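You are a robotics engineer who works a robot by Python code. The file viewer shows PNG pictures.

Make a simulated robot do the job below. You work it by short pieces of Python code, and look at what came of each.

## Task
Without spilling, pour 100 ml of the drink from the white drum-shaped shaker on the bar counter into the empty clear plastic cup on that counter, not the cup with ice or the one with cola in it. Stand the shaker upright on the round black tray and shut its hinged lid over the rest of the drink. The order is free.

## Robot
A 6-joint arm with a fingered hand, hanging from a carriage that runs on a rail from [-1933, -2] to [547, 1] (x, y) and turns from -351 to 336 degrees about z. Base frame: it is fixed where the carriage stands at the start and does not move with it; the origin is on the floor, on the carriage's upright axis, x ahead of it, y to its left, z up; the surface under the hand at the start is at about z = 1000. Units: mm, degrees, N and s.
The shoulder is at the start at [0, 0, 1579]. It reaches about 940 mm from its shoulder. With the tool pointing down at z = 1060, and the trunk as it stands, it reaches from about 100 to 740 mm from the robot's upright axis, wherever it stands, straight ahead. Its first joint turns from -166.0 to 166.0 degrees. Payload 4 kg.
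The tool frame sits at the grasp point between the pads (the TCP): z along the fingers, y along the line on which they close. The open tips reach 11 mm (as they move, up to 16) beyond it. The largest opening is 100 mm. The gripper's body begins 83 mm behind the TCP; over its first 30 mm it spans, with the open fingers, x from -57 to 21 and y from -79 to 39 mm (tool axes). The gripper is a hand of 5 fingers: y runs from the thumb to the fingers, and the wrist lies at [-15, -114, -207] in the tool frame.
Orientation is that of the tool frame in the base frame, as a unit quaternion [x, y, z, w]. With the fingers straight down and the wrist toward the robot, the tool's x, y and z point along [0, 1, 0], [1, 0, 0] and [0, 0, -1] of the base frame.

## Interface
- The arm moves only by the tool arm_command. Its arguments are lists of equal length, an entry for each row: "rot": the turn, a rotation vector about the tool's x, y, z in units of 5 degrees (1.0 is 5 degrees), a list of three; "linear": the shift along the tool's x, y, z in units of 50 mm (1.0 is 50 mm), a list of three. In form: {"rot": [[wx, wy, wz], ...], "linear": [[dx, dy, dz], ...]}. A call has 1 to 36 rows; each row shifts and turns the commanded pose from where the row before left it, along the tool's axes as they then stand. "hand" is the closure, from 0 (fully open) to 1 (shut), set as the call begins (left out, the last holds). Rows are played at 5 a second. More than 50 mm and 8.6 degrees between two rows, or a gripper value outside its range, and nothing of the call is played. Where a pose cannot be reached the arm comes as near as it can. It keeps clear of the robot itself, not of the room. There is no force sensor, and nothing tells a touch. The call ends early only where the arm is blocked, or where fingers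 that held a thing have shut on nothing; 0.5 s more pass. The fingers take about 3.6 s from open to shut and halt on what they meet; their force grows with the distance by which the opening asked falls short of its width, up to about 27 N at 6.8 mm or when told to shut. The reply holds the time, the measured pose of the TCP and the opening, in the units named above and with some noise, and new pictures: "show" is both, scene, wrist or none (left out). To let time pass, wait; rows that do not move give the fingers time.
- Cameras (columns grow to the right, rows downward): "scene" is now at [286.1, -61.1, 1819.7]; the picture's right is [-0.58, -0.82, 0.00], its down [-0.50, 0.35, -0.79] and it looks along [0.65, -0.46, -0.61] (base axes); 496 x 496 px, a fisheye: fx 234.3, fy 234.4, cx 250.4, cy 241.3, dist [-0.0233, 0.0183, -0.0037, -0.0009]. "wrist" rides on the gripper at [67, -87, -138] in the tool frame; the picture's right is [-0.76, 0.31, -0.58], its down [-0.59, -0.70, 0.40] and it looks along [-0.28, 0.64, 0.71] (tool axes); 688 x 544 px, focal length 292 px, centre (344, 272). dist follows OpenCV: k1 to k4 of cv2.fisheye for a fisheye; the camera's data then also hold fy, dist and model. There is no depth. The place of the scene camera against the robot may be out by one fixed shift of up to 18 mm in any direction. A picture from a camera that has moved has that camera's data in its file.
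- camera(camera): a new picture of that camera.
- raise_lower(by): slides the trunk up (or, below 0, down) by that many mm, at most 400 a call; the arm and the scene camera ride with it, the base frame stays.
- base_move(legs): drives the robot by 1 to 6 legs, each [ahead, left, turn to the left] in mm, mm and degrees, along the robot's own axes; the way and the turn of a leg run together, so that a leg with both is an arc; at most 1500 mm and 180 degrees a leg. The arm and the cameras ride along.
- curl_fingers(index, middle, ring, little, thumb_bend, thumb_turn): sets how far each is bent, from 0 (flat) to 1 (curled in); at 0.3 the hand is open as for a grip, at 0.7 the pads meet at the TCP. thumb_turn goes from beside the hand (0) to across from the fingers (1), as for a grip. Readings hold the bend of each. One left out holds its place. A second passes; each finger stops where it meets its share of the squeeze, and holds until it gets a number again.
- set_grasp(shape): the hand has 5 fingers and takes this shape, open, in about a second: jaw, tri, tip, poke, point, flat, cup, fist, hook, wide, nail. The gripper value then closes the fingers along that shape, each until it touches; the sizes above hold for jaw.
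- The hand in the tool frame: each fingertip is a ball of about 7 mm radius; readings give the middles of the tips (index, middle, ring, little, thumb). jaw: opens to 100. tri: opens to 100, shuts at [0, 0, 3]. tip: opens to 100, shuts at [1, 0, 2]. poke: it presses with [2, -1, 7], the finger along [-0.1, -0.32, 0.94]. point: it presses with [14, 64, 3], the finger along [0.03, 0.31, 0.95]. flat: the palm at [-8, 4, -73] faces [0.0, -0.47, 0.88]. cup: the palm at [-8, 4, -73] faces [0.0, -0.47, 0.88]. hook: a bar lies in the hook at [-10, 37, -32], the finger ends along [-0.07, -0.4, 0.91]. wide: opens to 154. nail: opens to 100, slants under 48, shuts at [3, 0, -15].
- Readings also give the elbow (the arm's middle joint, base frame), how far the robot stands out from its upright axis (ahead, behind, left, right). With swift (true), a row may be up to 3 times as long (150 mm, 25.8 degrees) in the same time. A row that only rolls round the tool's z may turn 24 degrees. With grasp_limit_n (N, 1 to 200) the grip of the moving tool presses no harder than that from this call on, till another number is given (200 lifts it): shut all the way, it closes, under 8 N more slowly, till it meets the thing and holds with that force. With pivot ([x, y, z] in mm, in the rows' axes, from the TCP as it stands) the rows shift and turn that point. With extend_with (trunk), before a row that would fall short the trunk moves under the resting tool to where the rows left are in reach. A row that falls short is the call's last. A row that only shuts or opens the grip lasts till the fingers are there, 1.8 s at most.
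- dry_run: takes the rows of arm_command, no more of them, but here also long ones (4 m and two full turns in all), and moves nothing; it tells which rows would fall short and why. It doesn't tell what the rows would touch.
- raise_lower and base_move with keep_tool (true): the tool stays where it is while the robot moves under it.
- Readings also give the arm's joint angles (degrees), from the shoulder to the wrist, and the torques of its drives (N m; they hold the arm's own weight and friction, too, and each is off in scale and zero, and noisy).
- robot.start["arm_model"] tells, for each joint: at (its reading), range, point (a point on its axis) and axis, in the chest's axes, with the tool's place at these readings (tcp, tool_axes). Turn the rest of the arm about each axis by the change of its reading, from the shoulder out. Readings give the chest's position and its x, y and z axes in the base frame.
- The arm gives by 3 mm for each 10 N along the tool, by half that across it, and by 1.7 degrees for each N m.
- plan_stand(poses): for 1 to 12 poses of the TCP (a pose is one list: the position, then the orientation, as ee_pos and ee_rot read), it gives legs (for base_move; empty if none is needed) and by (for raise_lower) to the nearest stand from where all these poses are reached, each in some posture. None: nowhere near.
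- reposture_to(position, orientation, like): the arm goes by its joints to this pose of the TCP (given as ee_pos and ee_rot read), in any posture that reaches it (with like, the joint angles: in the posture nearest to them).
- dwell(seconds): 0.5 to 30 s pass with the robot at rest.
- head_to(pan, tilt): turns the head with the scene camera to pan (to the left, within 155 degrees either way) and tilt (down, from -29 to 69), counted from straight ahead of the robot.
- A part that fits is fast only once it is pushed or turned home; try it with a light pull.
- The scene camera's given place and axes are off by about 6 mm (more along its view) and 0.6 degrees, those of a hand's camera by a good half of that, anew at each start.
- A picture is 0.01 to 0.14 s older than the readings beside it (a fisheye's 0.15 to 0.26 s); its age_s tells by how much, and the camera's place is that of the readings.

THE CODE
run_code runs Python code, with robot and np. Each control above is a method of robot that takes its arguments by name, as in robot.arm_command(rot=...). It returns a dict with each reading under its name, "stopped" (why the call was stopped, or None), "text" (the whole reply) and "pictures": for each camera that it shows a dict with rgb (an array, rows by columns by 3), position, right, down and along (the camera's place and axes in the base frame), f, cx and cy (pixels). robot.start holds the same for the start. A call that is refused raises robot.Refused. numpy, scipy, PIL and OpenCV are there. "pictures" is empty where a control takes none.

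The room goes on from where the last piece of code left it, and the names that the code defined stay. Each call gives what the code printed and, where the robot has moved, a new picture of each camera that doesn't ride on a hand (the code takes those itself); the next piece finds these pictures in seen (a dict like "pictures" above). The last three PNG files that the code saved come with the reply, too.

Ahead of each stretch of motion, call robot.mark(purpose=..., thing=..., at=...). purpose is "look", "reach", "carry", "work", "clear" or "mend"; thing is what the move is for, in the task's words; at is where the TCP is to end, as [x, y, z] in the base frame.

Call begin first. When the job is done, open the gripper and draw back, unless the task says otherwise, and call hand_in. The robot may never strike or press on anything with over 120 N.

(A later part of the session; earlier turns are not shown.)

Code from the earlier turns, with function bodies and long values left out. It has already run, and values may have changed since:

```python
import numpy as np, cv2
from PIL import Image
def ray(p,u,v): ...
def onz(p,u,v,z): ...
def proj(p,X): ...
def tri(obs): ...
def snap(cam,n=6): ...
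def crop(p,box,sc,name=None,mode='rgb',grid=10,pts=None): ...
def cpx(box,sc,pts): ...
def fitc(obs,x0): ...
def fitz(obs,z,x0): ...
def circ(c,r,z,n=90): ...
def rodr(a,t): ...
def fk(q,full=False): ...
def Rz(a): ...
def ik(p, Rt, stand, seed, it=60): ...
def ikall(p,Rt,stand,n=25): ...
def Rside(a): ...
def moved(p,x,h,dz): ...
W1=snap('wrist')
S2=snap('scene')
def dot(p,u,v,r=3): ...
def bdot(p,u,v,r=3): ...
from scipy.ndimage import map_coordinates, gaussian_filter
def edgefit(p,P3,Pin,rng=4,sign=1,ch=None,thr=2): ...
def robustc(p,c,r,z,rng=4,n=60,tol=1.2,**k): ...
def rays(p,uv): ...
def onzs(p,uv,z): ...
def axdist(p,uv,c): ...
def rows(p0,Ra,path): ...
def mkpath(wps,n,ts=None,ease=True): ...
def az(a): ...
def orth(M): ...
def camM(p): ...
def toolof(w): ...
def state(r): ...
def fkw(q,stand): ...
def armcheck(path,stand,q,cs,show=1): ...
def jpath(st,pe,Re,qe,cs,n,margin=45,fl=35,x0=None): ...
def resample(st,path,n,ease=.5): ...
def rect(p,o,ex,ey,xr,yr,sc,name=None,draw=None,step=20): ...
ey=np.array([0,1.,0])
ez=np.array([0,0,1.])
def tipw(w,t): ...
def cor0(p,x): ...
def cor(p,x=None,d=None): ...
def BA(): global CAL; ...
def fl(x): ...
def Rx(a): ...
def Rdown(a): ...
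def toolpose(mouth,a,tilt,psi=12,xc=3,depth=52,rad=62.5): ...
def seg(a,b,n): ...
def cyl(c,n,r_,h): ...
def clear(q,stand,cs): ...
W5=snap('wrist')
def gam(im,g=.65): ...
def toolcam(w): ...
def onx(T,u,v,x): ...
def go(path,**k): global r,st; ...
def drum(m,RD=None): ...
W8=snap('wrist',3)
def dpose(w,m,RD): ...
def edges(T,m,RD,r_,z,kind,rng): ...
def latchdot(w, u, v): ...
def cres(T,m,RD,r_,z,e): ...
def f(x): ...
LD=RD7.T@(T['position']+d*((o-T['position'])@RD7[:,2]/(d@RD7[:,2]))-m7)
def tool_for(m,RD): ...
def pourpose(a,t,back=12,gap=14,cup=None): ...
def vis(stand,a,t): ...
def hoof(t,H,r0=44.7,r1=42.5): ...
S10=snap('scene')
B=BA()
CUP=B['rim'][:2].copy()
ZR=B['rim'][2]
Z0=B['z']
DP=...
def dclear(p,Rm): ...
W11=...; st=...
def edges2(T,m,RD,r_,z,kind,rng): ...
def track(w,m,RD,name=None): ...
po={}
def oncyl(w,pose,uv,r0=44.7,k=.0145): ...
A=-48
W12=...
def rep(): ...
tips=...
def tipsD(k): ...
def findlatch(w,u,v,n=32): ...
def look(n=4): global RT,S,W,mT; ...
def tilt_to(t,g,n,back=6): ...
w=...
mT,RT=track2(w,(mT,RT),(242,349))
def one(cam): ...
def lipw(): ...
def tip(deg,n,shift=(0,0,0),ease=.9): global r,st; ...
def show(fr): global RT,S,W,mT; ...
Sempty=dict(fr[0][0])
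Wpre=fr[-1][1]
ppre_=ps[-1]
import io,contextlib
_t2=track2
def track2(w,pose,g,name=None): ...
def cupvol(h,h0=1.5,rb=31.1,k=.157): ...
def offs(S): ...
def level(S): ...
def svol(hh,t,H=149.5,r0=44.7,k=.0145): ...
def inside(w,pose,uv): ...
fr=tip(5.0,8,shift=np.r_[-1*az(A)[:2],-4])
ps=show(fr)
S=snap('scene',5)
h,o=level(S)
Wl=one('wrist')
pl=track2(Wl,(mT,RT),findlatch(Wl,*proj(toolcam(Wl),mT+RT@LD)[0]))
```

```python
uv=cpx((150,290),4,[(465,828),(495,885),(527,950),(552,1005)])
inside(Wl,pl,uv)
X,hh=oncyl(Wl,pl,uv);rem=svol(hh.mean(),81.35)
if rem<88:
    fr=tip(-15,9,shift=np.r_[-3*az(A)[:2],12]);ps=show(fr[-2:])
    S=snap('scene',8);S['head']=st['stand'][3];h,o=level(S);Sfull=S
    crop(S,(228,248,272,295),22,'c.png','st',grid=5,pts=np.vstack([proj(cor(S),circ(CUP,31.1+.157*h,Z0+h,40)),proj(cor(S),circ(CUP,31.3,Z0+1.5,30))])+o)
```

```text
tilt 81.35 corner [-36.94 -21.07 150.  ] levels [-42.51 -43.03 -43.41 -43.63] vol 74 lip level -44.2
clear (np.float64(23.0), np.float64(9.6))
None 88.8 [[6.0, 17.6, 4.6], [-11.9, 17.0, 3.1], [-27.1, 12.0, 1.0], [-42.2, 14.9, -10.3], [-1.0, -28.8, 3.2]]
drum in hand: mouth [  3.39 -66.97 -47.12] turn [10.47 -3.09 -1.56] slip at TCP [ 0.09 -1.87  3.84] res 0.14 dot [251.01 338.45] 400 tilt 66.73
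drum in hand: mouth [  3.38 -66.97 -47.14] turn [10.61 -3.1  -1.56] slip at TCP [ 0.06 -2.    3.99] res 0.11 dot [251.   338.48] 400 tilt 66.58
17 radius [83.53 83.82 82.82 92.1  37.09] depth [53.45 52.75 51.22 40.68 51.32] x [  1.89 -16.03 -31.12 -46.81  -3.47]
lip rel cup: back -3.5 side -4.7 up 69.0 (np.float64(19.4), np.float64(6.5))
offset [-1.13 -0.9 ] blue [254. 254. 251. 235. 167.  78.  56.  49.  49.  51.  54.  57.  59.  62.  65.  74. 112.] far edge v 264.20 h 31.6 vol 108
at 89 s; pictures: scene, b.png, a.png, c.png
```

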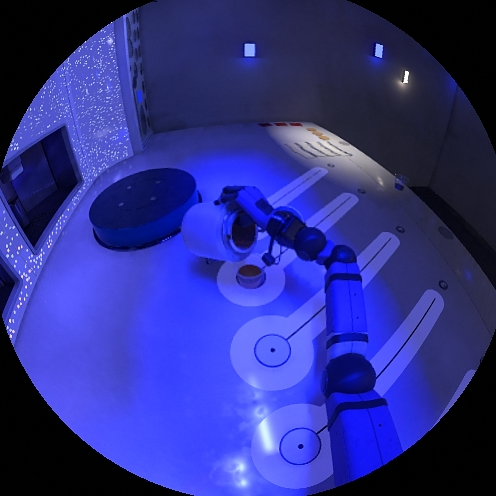

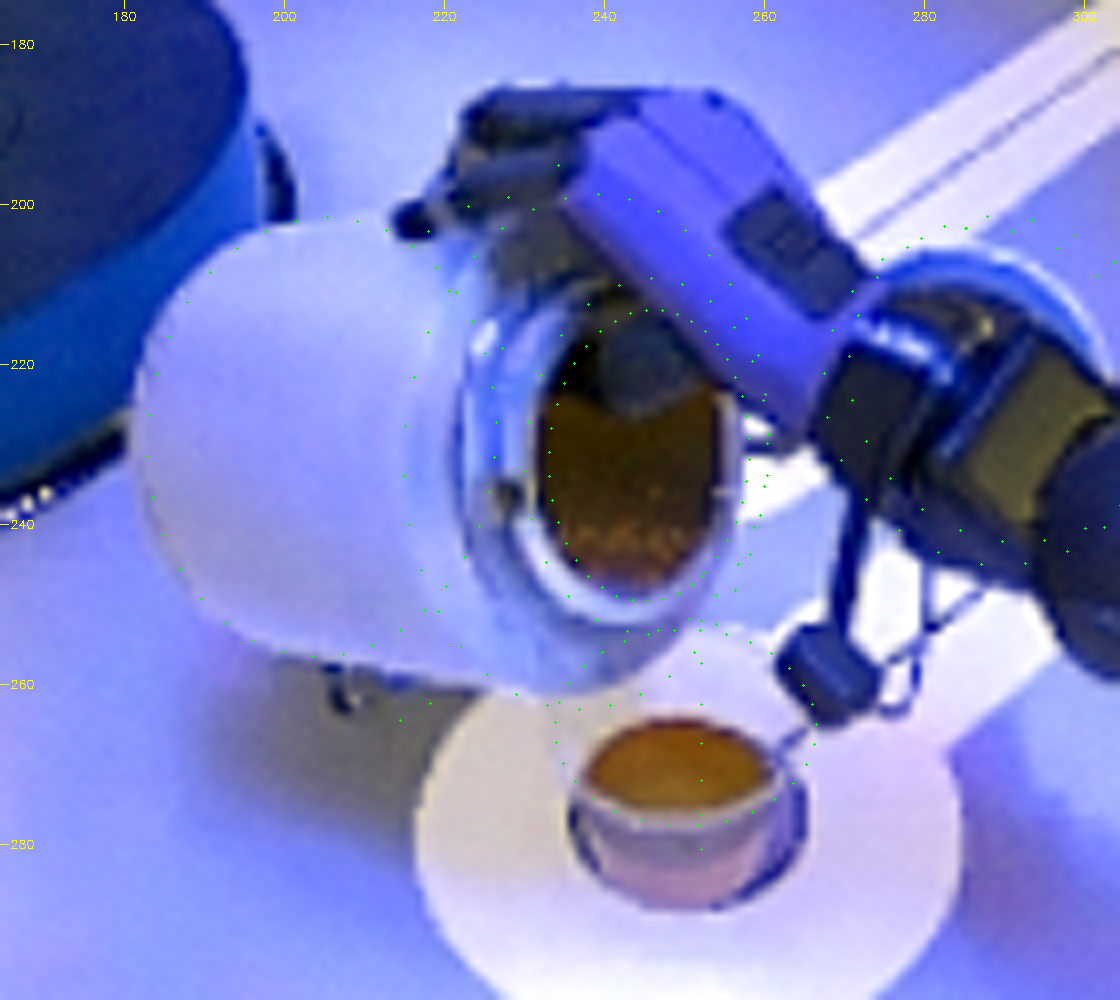

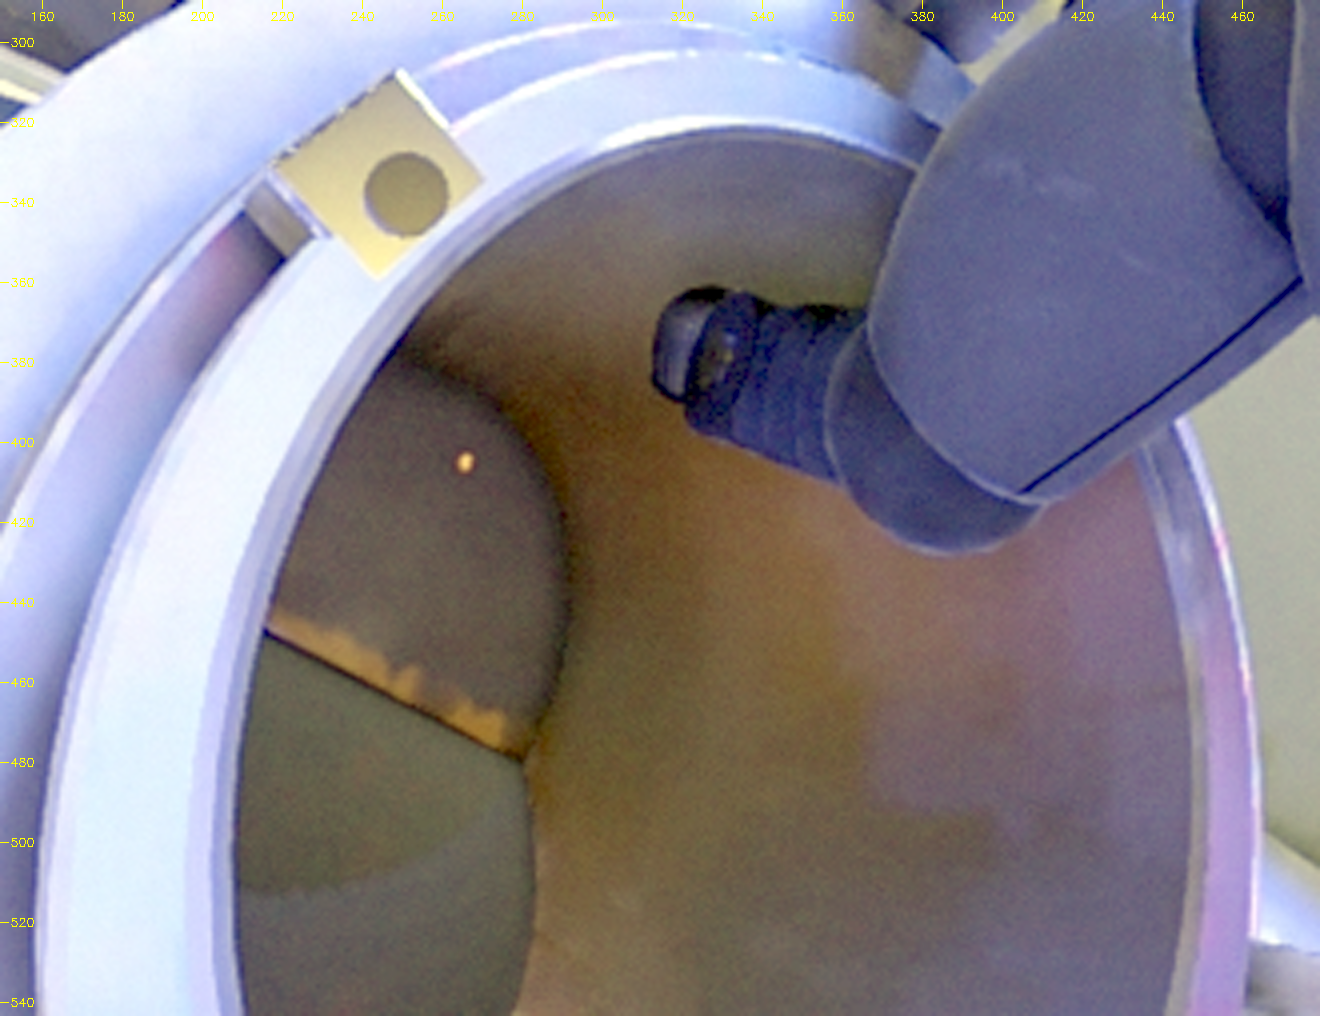

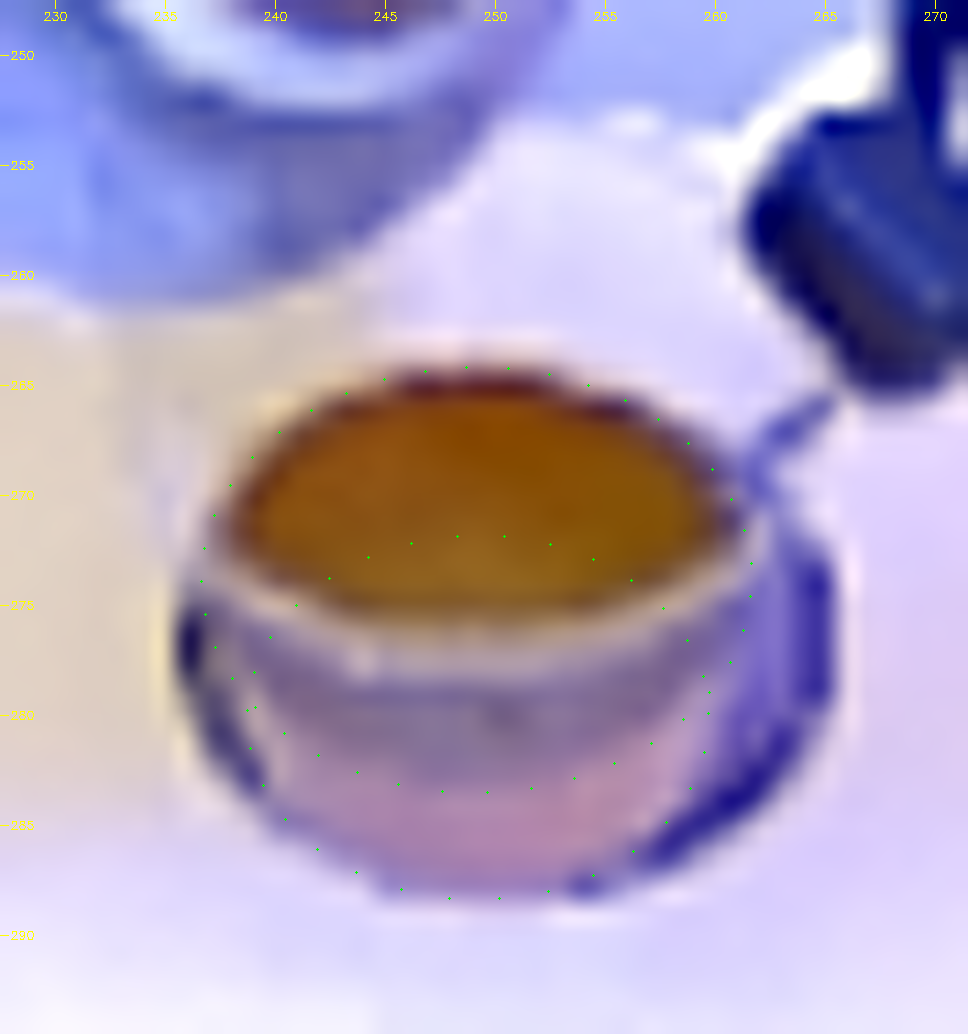

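```python
inside(fr[-1][1],ps[-1],cpx((150,290),4,[(525,762),(535,850),(533,930),(518,1005)]))
inside(w,track2(w,po[13],(242,349)),cpx((0,0),2,[(585,902),(600,950),(609,1020),(610,1080)]))
pm,Rmid=tool_for(np.array([660,-610,1245.]),Rdown(-56)@Rx(-50))
pv,Rv=st['p']+14*az(A)+[0,0,22],st['R']
path=mkpath([(st['p'],st['R']),(pv,Rv),(pm,Rmid)],16,ease=.9);print([tuple(map(float,dclear(*x))) for x in path])
TR=np.array([1078.,90.])
robot.mark(purpose='carry',thing='white drum-shaped shaker to the round black tray',at=tool_for(np.r_[TR,1171],Rdown(0))[0].round().tolist())
if go(path):
    r=robot.raise_lower(by=305,keep_tool=True);print(r['stopped']);st=state(r)
    S=snap('scene',4);S['head']=st['stand'][3];S18=S
    W=one('wrist');mT,RT=track2(W,(mT,RT),findlatch(W,*proj(toolcam(W),mT+RT@LD)[0]),'a.png');W18=W;po[18]=(mT,RT)
    u,v=proj(cor(S),[*CUP,1030])[0].astype(int);crop(S,(u-70,v-50,u+50,v+40),10,'b.png','st')
```

```text
tilt 66.58 corner [-41.34  -9.92 150.54] levels [-67.14 -67.   -66.55 -65.99] vol 76 lip level -41.0
drum in hand: mouth [  3.59 -70.83 -44.78] turn [ 6.88 -3.78 -1.66] slip at TCP [ 0.06 -2.65  1.96] res 0.10 dot [241.81 349.52] 400 tilt 68.55
tilt 68.55 corner [-42.26   4.1  154.35] levels [-50.54 -51.14 -52.46 -52.47] vol 162 lip level -41.6
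[(20.8, 8.1), (23.9, 11.8), (30.2, 19.1), (38.8, 29.2), (42.5, 34.0), (44.6, 37.7), (46.8, 42.2), (48.8, 46.2), (50.6, 51.3), (52.1, 55.9), (53.2, 61.7), (54.0, 68.1), (54.6, 73.0), (54.9, 76.9), (55.1, 79.1), (55.2, 80.2)]
stopped None pos [ 701.39 -677.26 1265.48] err [-0.09  0.81  1.4 ] [0.05 0.26 0.26] q [ 36.2  46.4  97.6 -58.4 -41.6  46.8] tau [1.06, 20.55, 0.9, 8.08, 3.73, 2.08, 0.26] open 21.2
None
drum in hand: mouth [  1.83 -65.08 -57.62] turn [17.01 -1.94 -0.48] slip at TCP [-2.02 -6.28  0.46] res 0.19 dot [271.46 325.56] 400 tilt 43.56
at 97 s; pictures: scene, a.png, b.png
```

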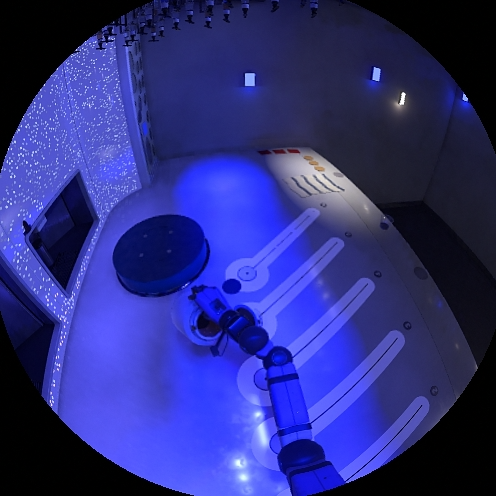

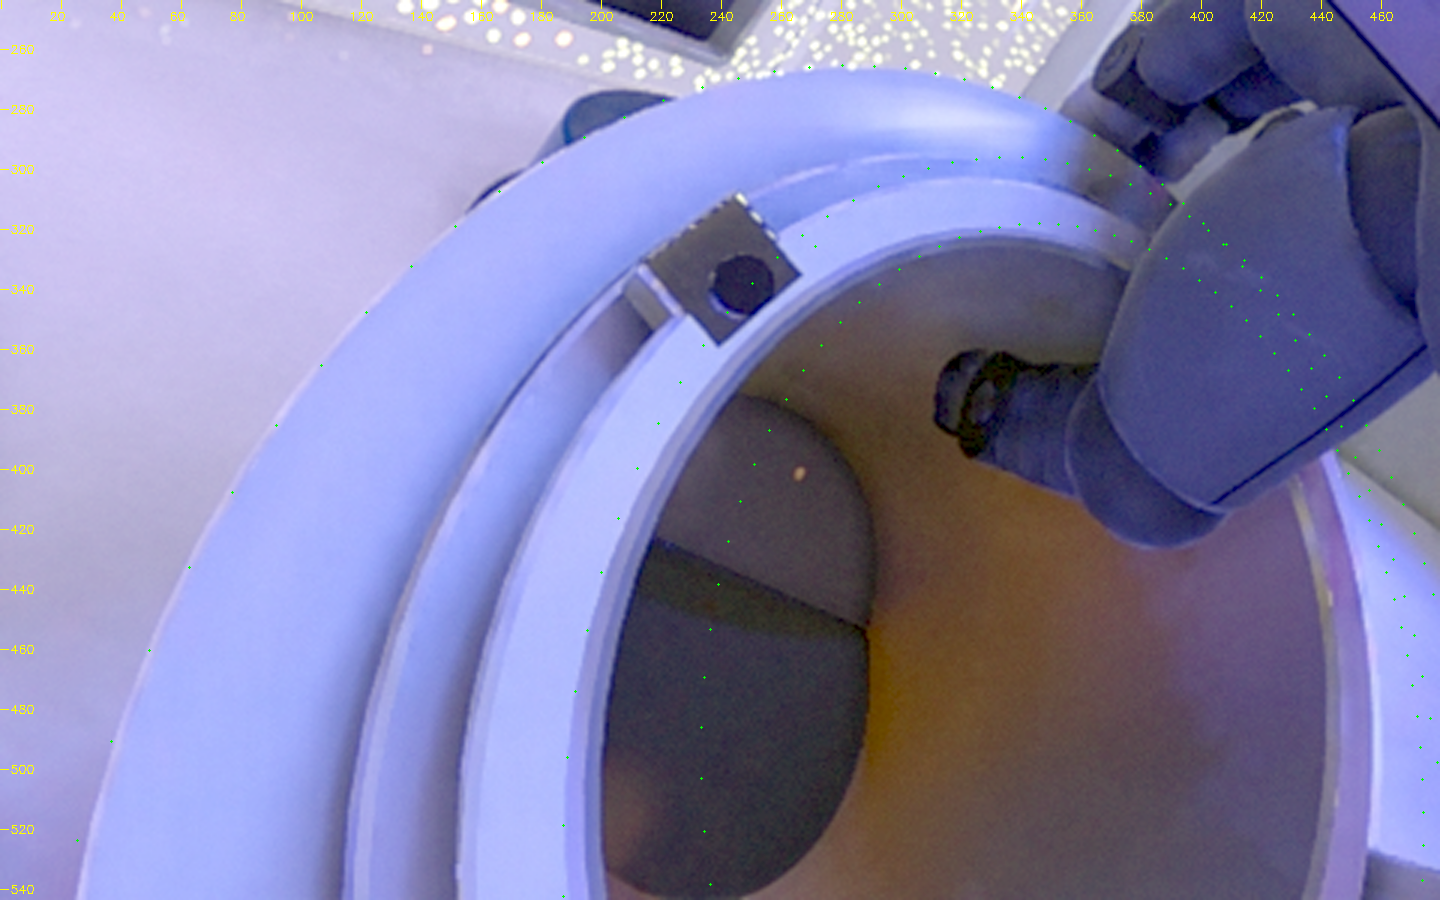

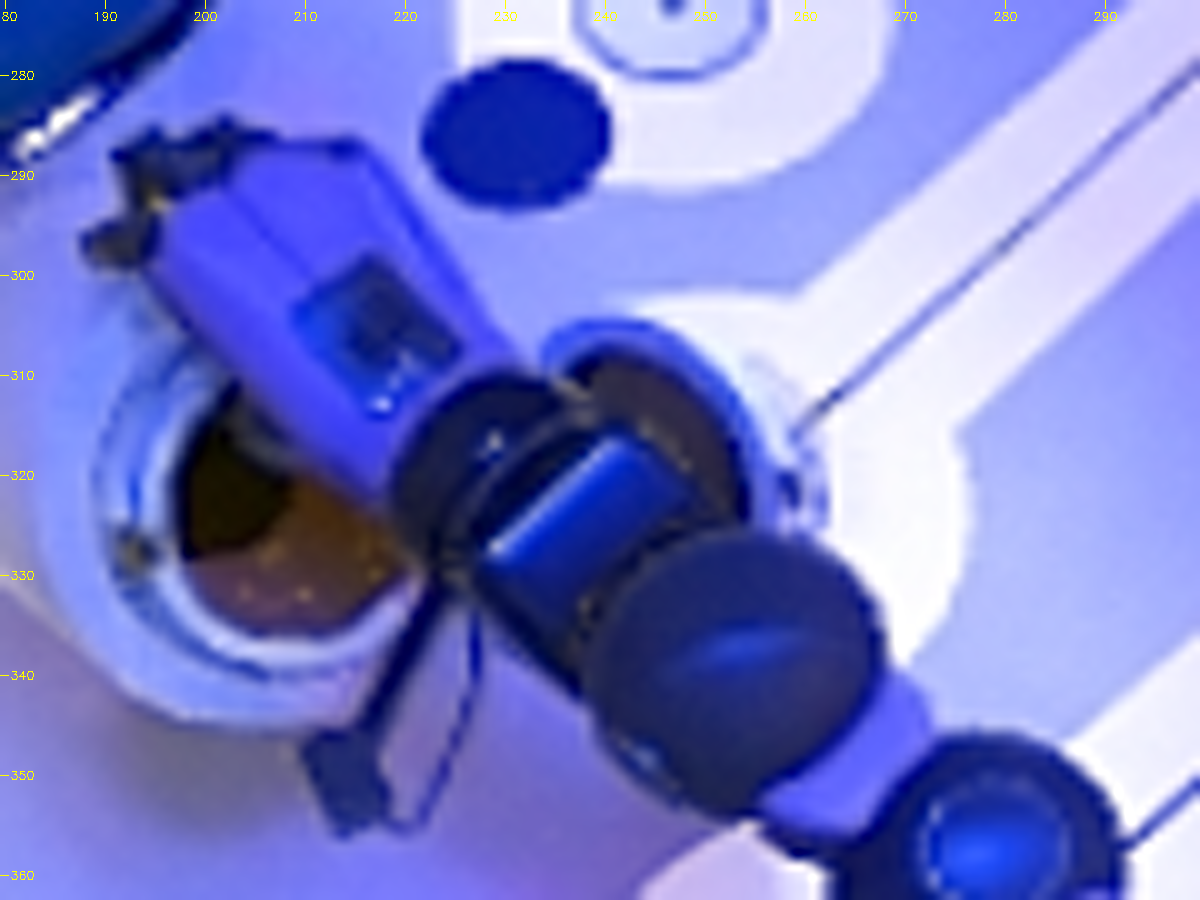

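```python
po[18]=mT,RT=track2(W18,po[17],(247,338))
inside(W18,po[18],cpx((0,244),3,[(866,628),(868,700),(855,780),(815,855),(760,893)]))
print('wall',onz(cor(S2),250,130,Z0),onz(cor(S2),170,148,Z0))
def findlatch(w,u,v,n=18):
    a=gaussian_filter(w['rgbf'][...,:2].mean(2),.7); t=np.linspace(0,2*np.pi,48,endpoint=False)
    du,dv=np.meshgrid(np.arange(-n,n+1),np.arange(-n,n+1))
    g=lambda r_:map_coordinates(a,[v+dv[...,None]+r_*np.sin(t),u+du[...,None]+r_*np.cos(t)],order=1)
    d=g(12.8)-g(8.5); sc=np.maximum(np.percentile(d,25,axis=2),np.percentile(-d,25,axis=2))-.5*np.concatenate([g(7),g(4)],2).std(2); i=np.unravel_index(sc.argmax(),sc.shape); return u+du[i],v+dv[i]
print(findlatch(W18,251,338),findlatch(W8,240,350))
b0=st['stand'][:3]*[1,1,0];m0=st['p']+st['R']@mT;a0=np.degrees(np.arctan2(*(m0-b0)[1::-1]));r0=np.linalg.norm((m0-b0)[:2])
m1_=np.r_[TR-[12,0],1225];a1=np.degrees(np.arctan2(*(m1_-b0)[1::-1]));r1=np.linalg.norm((m1_-b0)[:2])
PB=4
wps=[(st['p'],st['R'])]
for s in np.linspace(0,1,9)[1:]:
    wps.append(tool_for(b0+az(a0+(a1-a0)*s)*(r0+(r1-r0)*min(1,1.5*s))+[0,0,m0[2]+(1225-m0[2])*s**4],Rdown(-56+(PB+56)*s)@Rx(-50+40*s)))
path=mkpath(wps,34,ease=.8);armcheck(path,st['stand'],st['q'],[cyl([*CUP,ZR-40],ez,46.5,82)],show=4);print([float(dclear(*x)[0]) for x in path])
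if min(dclear(*x)[0] for x in path)>32 and go(path):
    ha=st['stand'][:3]+200*az(st['stand'][3]);pan=np.degrees(np.arctan2(*(TR-ha[:2])[::-1]))-st['stand'][3]
    S19=snap('scene',6);S19['head']=st['stand'][3]
    u,v=proj(cor(S19),[*CUP,1030])[0].astype(int);crop(S19,(u-50,v-40,u+50,v+40),11,'b.png','st')
    r=robot.head_to(pan=float(pan-8),tilt=52);st=state(r)
    W=one('wrist');mT,RT=track2(W,(mT,RT),findlatch(W,*proj(toolcam(W),mT+RT@LD)[0]),'a.png');W20=W;po[20]=(mT,RT);tips[20]=r['fingertips'];tipsD(20)
    S=snap('scene',4);S['head']=st['stand'][3];u,v=proj(cor(S),[*TR,1100])[0].astype(int);crop(S,(u-80,v-70,u+80,v+70),7,'c.png','st',pts=proj(cor(S),np.vstack([circ(B['tray'][:2],178,1020),(DP[14*36:15*36]@RT.T+mT)@st['R'].T+st['p']])))
```

```text
drum in hand: mouth [  4.26 -67.82 -44.49] turn [ 9.09 -2.29  1.66] slip at TCP [-2.29 -1.72  4.84] res 0.09 dot [253.5  334.18] 400 tilt 51.43
tilt 51.43 corner [-41.95   6.97 150.07] levels [-89.9  -89.68 -88.18 -87.27 -87.84] vol 89 lip level -34.9
wall [1434.2  -343.73 1004.66] [1410.35   60.22 1004.66]
(np.int64(248), np.int64(339)) (np.int64(235), np.int64(353))
0 [ 707. -676. 1263.] [ 34.  24.  75. -38. -11.   8.] err 0.0 floor 198 obj 156
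4 [ 742. -662. 1260.] [ 31.  23.  76. -38. -14.   8.] err 0.0 floor 198 obj 179
8 [ 820. -622. 1254.] [ 23.  22.  81. -37. -21.   8.] err 0.0 floor 198 obj 243
12 [ 942. -529. 1246.] [  8.  19.  87. -33. -31.  10.] err 0.0 floor 198 obj 356
16 [1059. -371. 1233.] [-12.  17.  93. -27. -43.  11.] err 0.0 floor 193 obj 475
20 [1125. -187. 1219.] [-33.  16.  97. -19. -55.  11.] err 0.0 floor 187 obj 580
24 [1148.  -37. 1205.] [-50.  17.  95. -10. -62.   7.] err 0.0 floor 179 obj 620
28 [1145.   51. 1195.] [-60.  19.  94.  -4. -66.   5.] err 0.0 floor 173 obj 647
32 [1140.   88. 1190.] [-65.  19.  93.  -1. -67.   3.] err 0.0 floor 170 obj 659
33 [1139.   94. 1189.] [-65.  19.  92.  -1. -67.   3.] err 0.0 floor 170 obj 661
[53.7, 53.3, 52.9, 52.3, 51.6, 50.8, 49.9, 49.0, 48.2, 47.3, 46.7, 46.1, 45.6, 45.2, 44.9, 44.8, 44.9, 45.1, 45.4, 45.7, 46.1, 46.4, 46.7, 46.9, 47.0, 47.1, 47.0, 47.0, 46.9, 46.6, 46.3, 46.0, 45.8, 45.7]
Traceback (most recent call last):
  File "code48", line 18, in <module>
    if min(dclear(*x)[0] for x in path)>32 and go(path):
                                               ~~^^^^^^
  File "code27", line 7, in go
    r=robot.arm_command(**rw,**k); st=state(r)
Refused: row 16 steps farther than a row can; nothing moved
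at 97 s; pictures: scene
```

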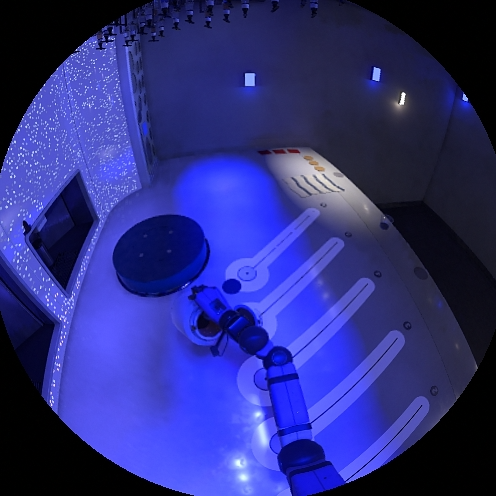

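```python
def latchdot(w,u,v):
    u,v=findlatch(w,round(u),round(v),6)
    a=gaussian_filter(w['rgbf'][...,:2].mean(2),.7); t=np.linspace(0,2*np.pi,48,endpoint=False)
    du,dv=np.meshgrid(np.arange(-1,1.01,.2),np.arange(-1,1.01,.2))
    g=lambda r_:map_coordinates(a,[v+dv[...,None]+r_*np.sin(t),u+du[...,None]+r_*np.cos(t)],order=1)
    d=g(12.6)-g(9.4); sc=np.maximum(np.percentile(d,20,axis=2),np.percentile(-d,20,axis=2)); i=np.unravel_index(sc.argmax(),sc.shape); return np.array([u+du[i],v+dv[i]]),(400 if sc.max()>2 else 0)
po[18]=mT,RT=track2(W18,po[17],(247,338))
inside(W18,po[18],cpx((0,244),3,[(866,628),(868,700),(855,780),(815,855),(760,893)]))
wps=[(st['p'],st['R'])]
for s in np.linspace(0,1,9)[1:]:
    wps.append(tool_for(b0+az(a0+(a1-a0)*s)*(r0+(r1-r0)*min(1,1.5*s)-25*np.sin(np.pi*s))+[0,0,m0[2]+(1225-m0[2])*s**4],Rdown(-56+(PB+56)*s)@Rx(-50+40*s)))
path=mkpath(wps,36,ease=.7);print(min(dclear(*x)[0] for x in path),np.linalg.norm(rows(st['p'],st['R'],path)['linear'],axis=1).max())
if min(dclear(*x)[0] for x in path)>32 and go(path):
    ha=st['stand'][:3]+200*az(st['stand'][3]);pan=np.degrees(np.arctan2(*(TR-ha[:2])[::-1]))-st['stand'][3]
    S19=snap('scene',6);S19['head']=st['stand'][3]
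    u,v=proj(cor(S19),[*CUP,1030])[0].astype(int);crop(S19,(u-50,v-40,u+50,v+40),11,'b.png','st')
    r=robot.head_to(pan=float(pan-8),tilt=52);st=state(r)
    W=one('wrist');mT,RT=track2(W,(mT,RT),findlatch(W,*proj(toolcam(W),mT+RT@LD)[0]),'a.png');W20=W;po[20]=(mT,RT);tips[20]=r['fingertips'];tipsD(20)
    S=snap('scene',4);S['head']=st['stand'][3];u,v=proj(cor(S),[*TR,1100])[0].astype(int);crop(S,(u-80,v-70,u+80,v+70),7,'c.png','st',pts=proj(cor(S),np.vstack([circ(B['tray'][:2],178,1020),(DP[14*36:15*36]@RT.T+mT)@st['R'].T+st['p']])))
```

```text
drum in hand: mouth [  4.27 -67.81 -44.51] turn [ 9.12 -2.56 -0.46] slip at TCP [ 0.09 -1.58  4.91] res 0.12 dot [247.8 338.8] 400 tilt 51.43
tilt 51.43 corner [-42.18   5.4  150.08] levels [-89.92 -89.69 -88.19 -87.27 -87.84] vol 89 lip level -34.9
44.8 0.8914706128430027
stopped None pos [1139.78   92.   1194.9 ] err [0.8  0.56 5.55] [ 0.14 -0.14  0.03] q [-66.3  19.5  93.    3.5 -67.9   1.7] tau [1.16, 16.27, 0.8, 9.6, -0.16, 1.63, 0.16] open 19.8
drum in hand: mouth [  4.82 -68.42 -37.66] turn [ 8.21 -2.9  -2.16] slip at TCP [ 2.5  -1.35 10.72] res 0.27 dot [235.  343.2] 400 tilt 11.11
20 radius [83.76 84.92 85.6  93.37 37.47] depth [46.54 47.58 44.88 34.42 43.61] x [ -2.54 -18.89 -35.49 -49.59  -5.9 ]
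at 108 s; pictures: scene, b.png, a.png, c.png
```

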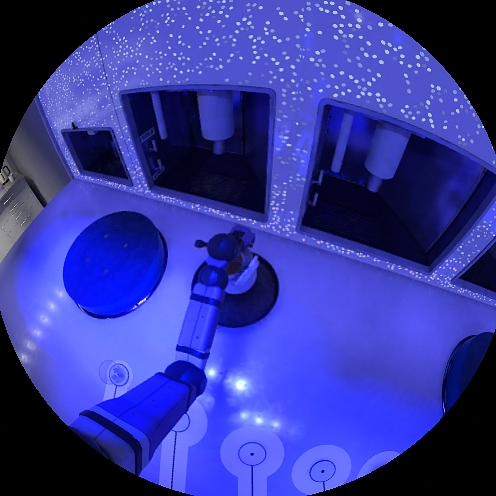

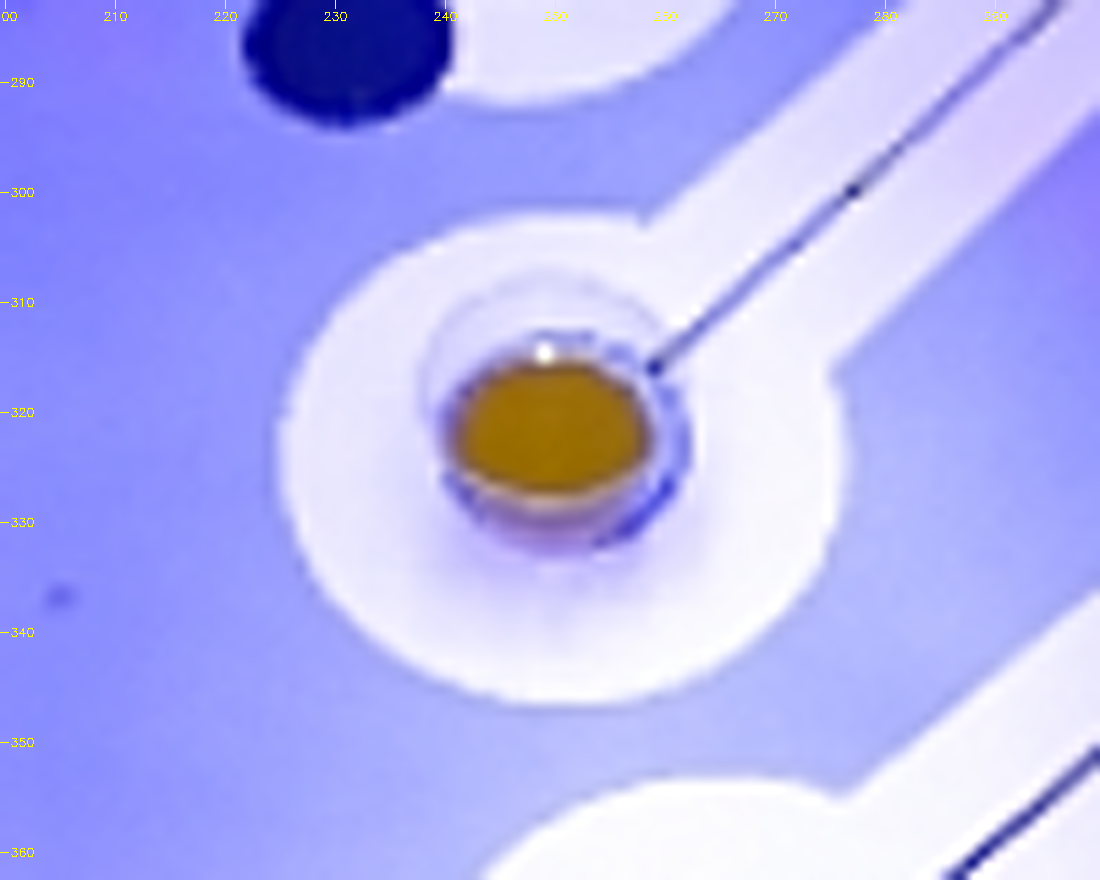

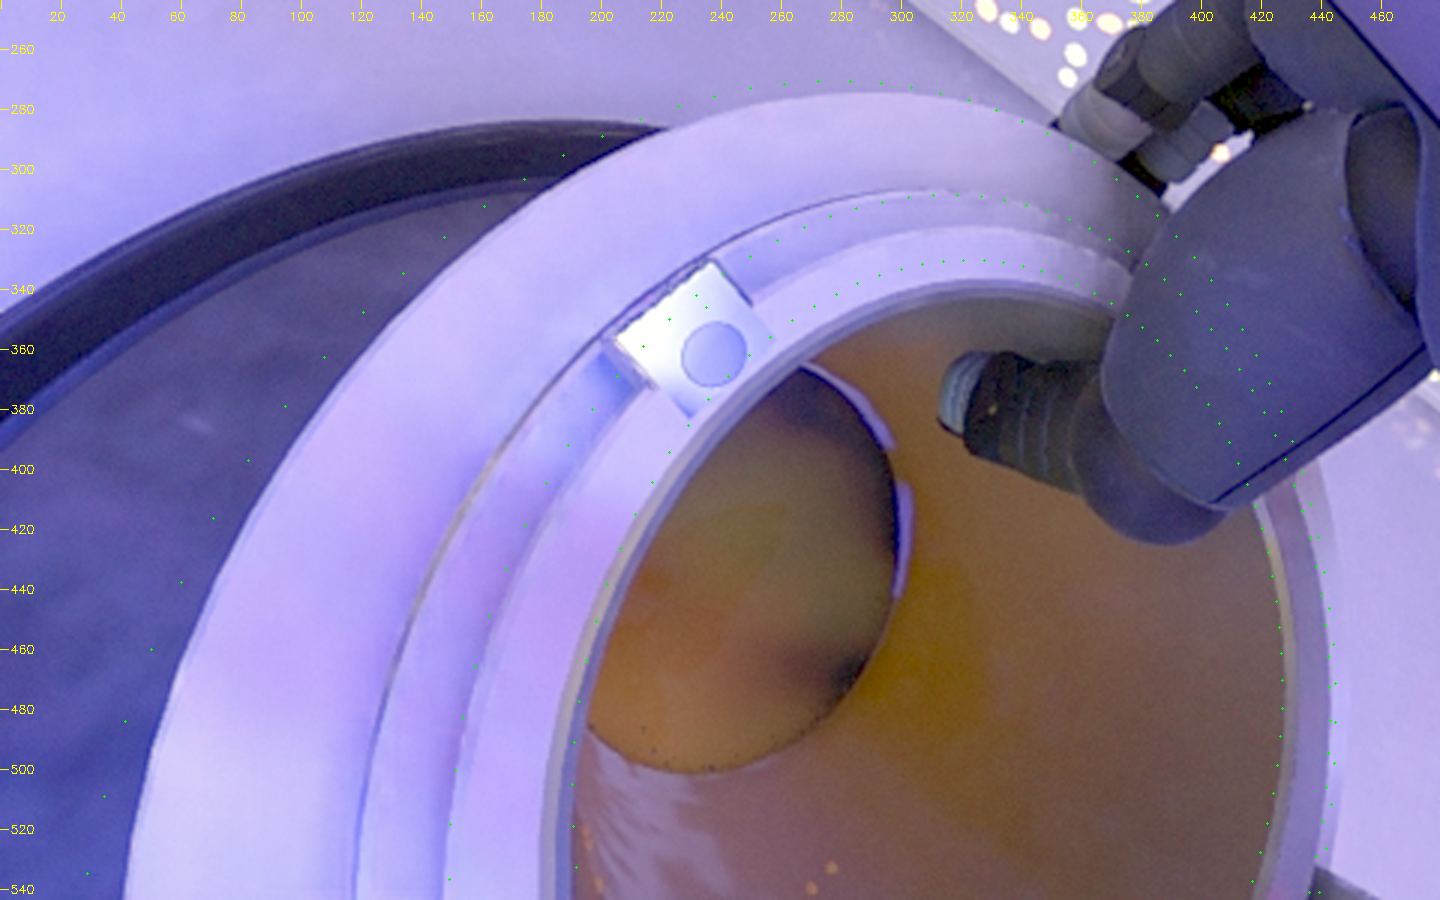

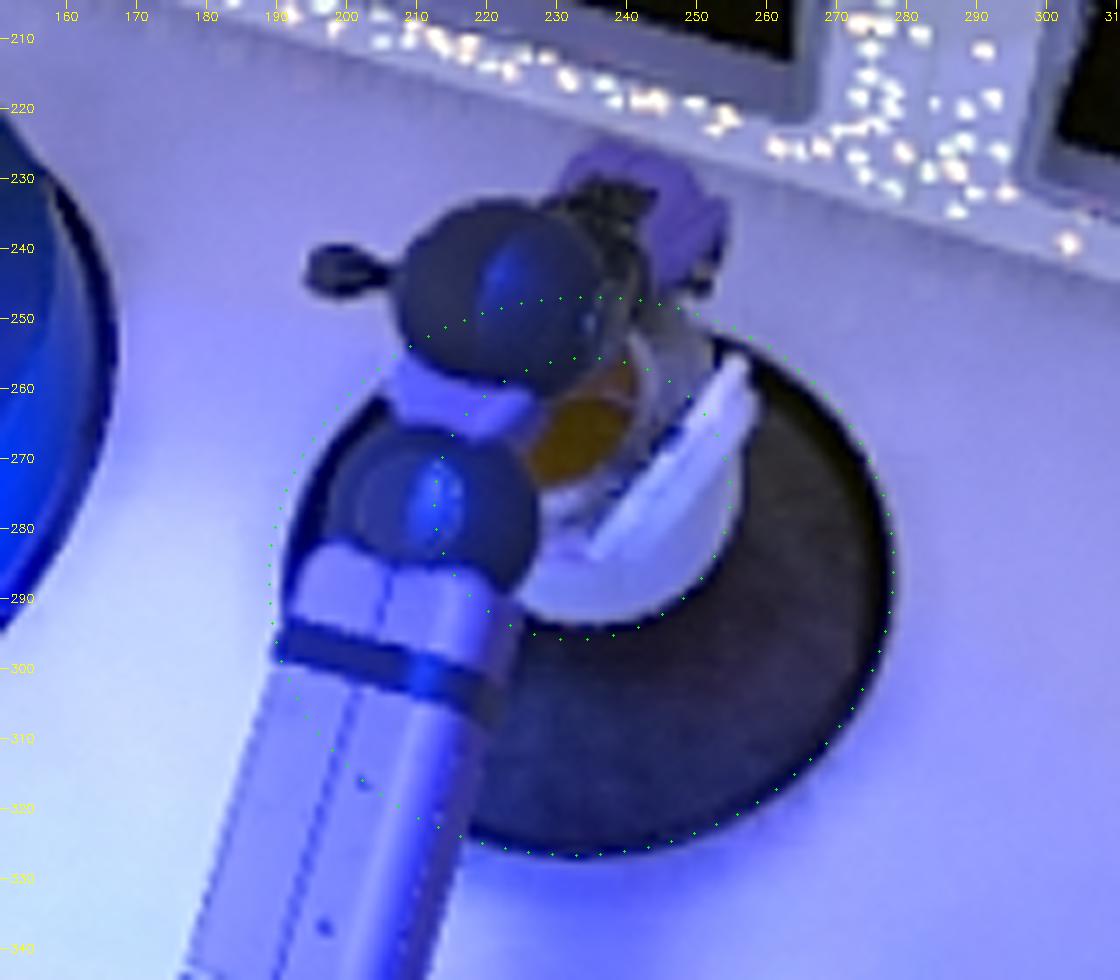

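```python
sp=onz(cor(S19),205,336.7,Z0);print('spot',sp)
Image.fromarray(np.hstack([rect(cor(p),sp,np.array([1.,0,0]),ey,(-60,60),(-60,60),4) for p in (S2,S10,S19)])).save('b.png')
po[20]=mT,RT=track2(W20,(po[18][0]+[0,0,5],po[18][1]),(238,362),'a.png');tipsD(20)
W=one('wrist');mT,RT=track2(W,(mT,RT),findlatch(W,238,362))
X=(DP@RT.T+mT)@st['R'].T+st['p'];print('mouth',st['p']+st['R']@mT,'lowest',X[:,2].min())
for nm,p,uv in [('W1 top',W1,cpx((0,0),2,[(148,460),(180,365),(250,312),(340,294),(450,313),(550,375),(615,470)])),('W1 floor',W1,cpx((0,0),2,[(187,470),(215,390),(280,340),(360,327),(450,343),(540,398),(592,480)]))]:
    for z in (1005,1010,1020,1030): print(nm,z,fitz([(cor(p),uv)],z,[1080,90,170])[0])
e=cpx((0,0),2,[(160,340),(205,395)])
for nm,p,uv in [('W5 top',W5,cpx((0,0),2,[(135,3),(200,60),(245,140),(263,230)])),('W5 floor',W5,cpx((0,0),2,[(90,3),(160,60),(205,140),(222,230)]))]:
    for z in (1005,1010,1020,1030): print(nm,z,np.linalg.norm(onzs(cor(p),uv,z)[:,:2]-B['tray'][:2],axis=1))
```

```text
spot [ 717.88 -677.57 1004.66]
drum in hand: mouth [  1.45 -72.18 -35.06] turn [ 2.82 -2.04 -2.1 ] slip at TCP [-0.11 -0.87  6.87] res 0.10 dot [237.4 361.8] 400 tilt 16.51
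20 radius [83.25 83.86 84.33 92.6  37.17] depth [52.12 52.88 49.53 39.06 44.77] x [  0.35 -16.01 -32.6  -46.56  -3.16]
drum in hand: mouth [  1.45 -72.16 -35.08] turn [ 2.84 -2.06 -2.08] slip at TCP [-0.13 -0.86  6.88] res 0.09 dot [237.4 361.6] 400 tilt 16.49
mouth [1064.2    87.62 1220.46] lowest 1038.8722986720552
W1 top 1005 [1090.13   91.81  179.93]
W1 top 1010 [1086.92   92.59  177.94]
W1 top 1020 [1080.5    94.13  173.97]
W1 top 1030 [1074.08   95.68  170.  ]
W1 floor 1005 [1078.14   93.87  155.22]
W1 floor 1010 [1075.06   94.62  153.5 ]
W1 floor 1020 [1068.9    96.12  150.08]
W1 floor 1030 [1062.74   97.62  146.65]
W5 top 1005 [188.01 190.66 183.93 178.93]
W5 top 1010 [183.89 187.52 182.34 178.99]
W5 top 1020 [176.05 181.68 179.58 179.45]
W5 top 1030 [168.85 176.47 177.41 180.32]
W5 floor 1005 [167.67 170.99 164.25 160.69]
W5 floor 1010 [163.68 168.07 163.   161.18]
W5 floor 1020 [156.18 162.73 160.95 162.48]
W5 floor 1030 [149.37 158.09 159.56 164.23]
at 108 s; pictures: b.png, a.png
```

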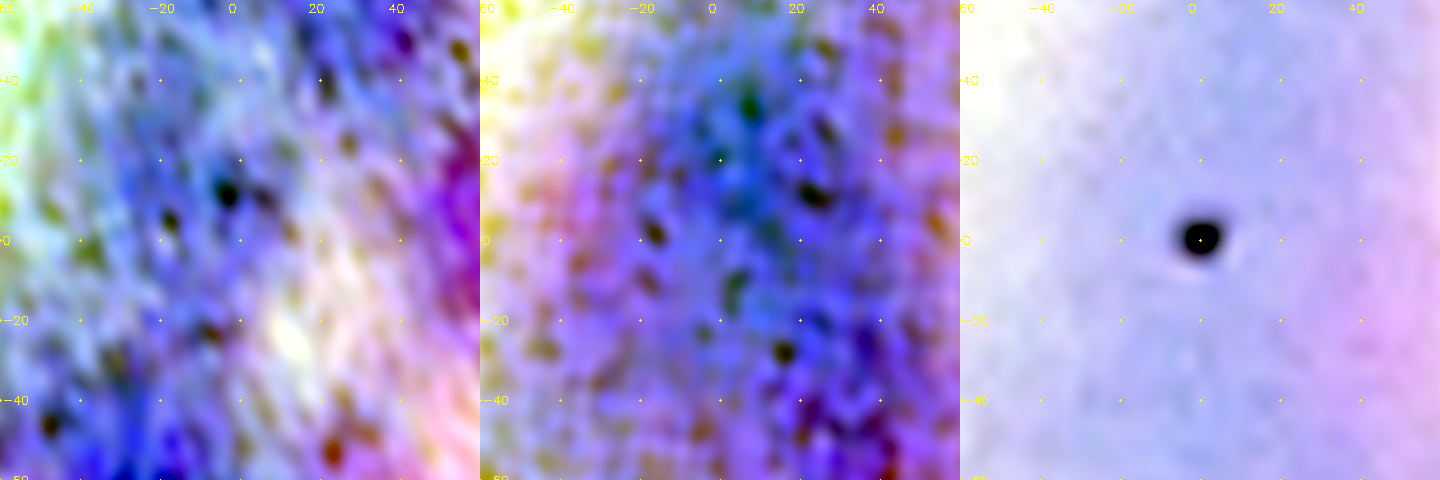

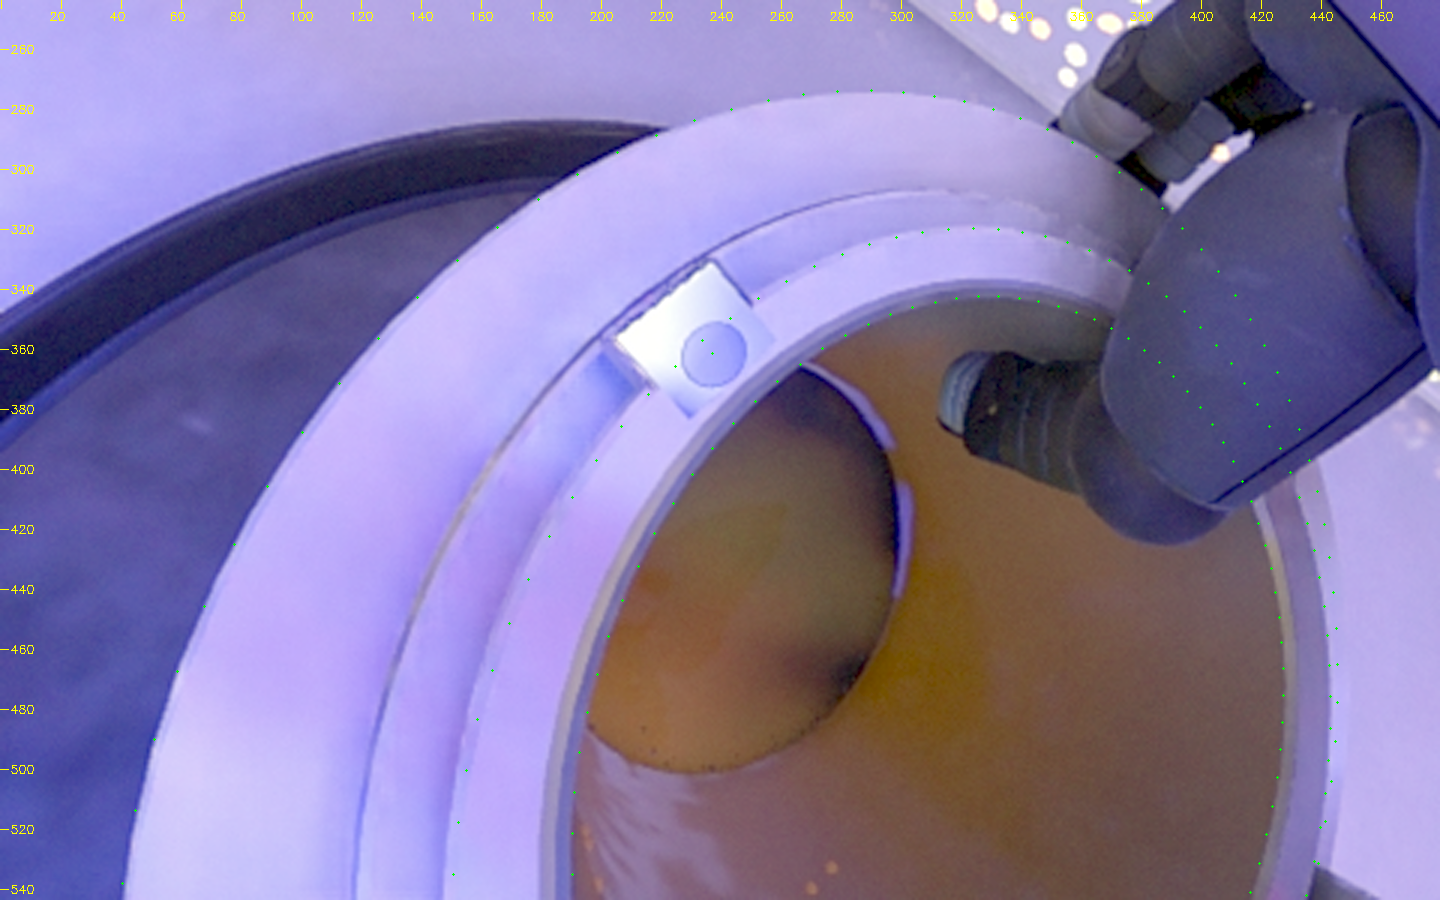

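```python
Rw=st['R']@RT;ax_=np.cross(Rw[:,2],-ez);RU=rodr(ax_,np.arcsin(np.linalg.norm(ax_)))@Rw
pe,Re=tool_for(np.r_[TR,1169.],RU);print(pe,ik(pe,Re,st['stand'],st['q']))
path=mkpath([(st['p'],st['R']),(pe,Re)],14,ease=.9);print([float(dclear(*x)[0]) for x in path])
robot.mark(purpose='carry',thing='white drum-shaped shaker to the round black tray',at=pe.round().tolist())
if go(path):
    W=one('wrist');mT,RT=track2(W,(mT,RT),findlatch(W,238,360,24),'a.png');po[21]=(mT,RT);tips[21]=r['fingertips'];tipsD(21);W21=W
    print('mouth',st['p']+st['R']@mT,'axis',st['R']@RT[:,2],r['fingertips'])
    S=snap('scene',4);S['head']=st['stand'][3];u,v=proj(cor(S),[*TR,1100])[0].astype(int);crop(S,(u-80,v-70,u+80,v+70),7,'c.png','st')
```

```text
[1143.74   92.89 1123.07] (array([-66.09,  28.57,   0.  ,  71.72,   3.92, -72.23,   1.34]), np.float64(0.0018453062952192116))
[33.9, 33.2, 31.8, 29.6, 26.6, 22.2, 17.4, 12.9, 8.9, 5.8, 3.6, 2.3, 1.6, 1.3]
stopped None pos [1144.76   94.25 1124.04] err [1.03 1.36 0.97] [-0.42  0.23 -0.08] q [-66.6  28.9  71.3   4.9 -72.6   0.6] tau [1.96, 16.55, 0.92, 7.5, 0.24, 0.47, 0.0] open 21.1
drum in hand: mouth [  2.61 -71.29 -35.12] turn [ 2.76 -1.21 -0.88] slip at TCP [0.11 0.03 6.76] res 0.12 dot [239.2 355.8] 400 tilt 0.53
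21 radius [83.41 83.69 84.55 92.53 38.27] depth [52.21 52.72 48.33 38.6  44.7 ] x [  2.09 -15.68 -31.35 -46.22  -2.35]
mouth [1080.16   92.8  1170.37] axis [-0.01  0.01 -1.  ] [[6.0, 19.2, 3.4], [-11.8, 18.5, 3.8], [-27.5, 14.5, -0.2], [-42.2, 14.9, -10.3], [0.6, -26.5, 3.0]]
at 111 s; pictures: scene, a.png, c.png
```

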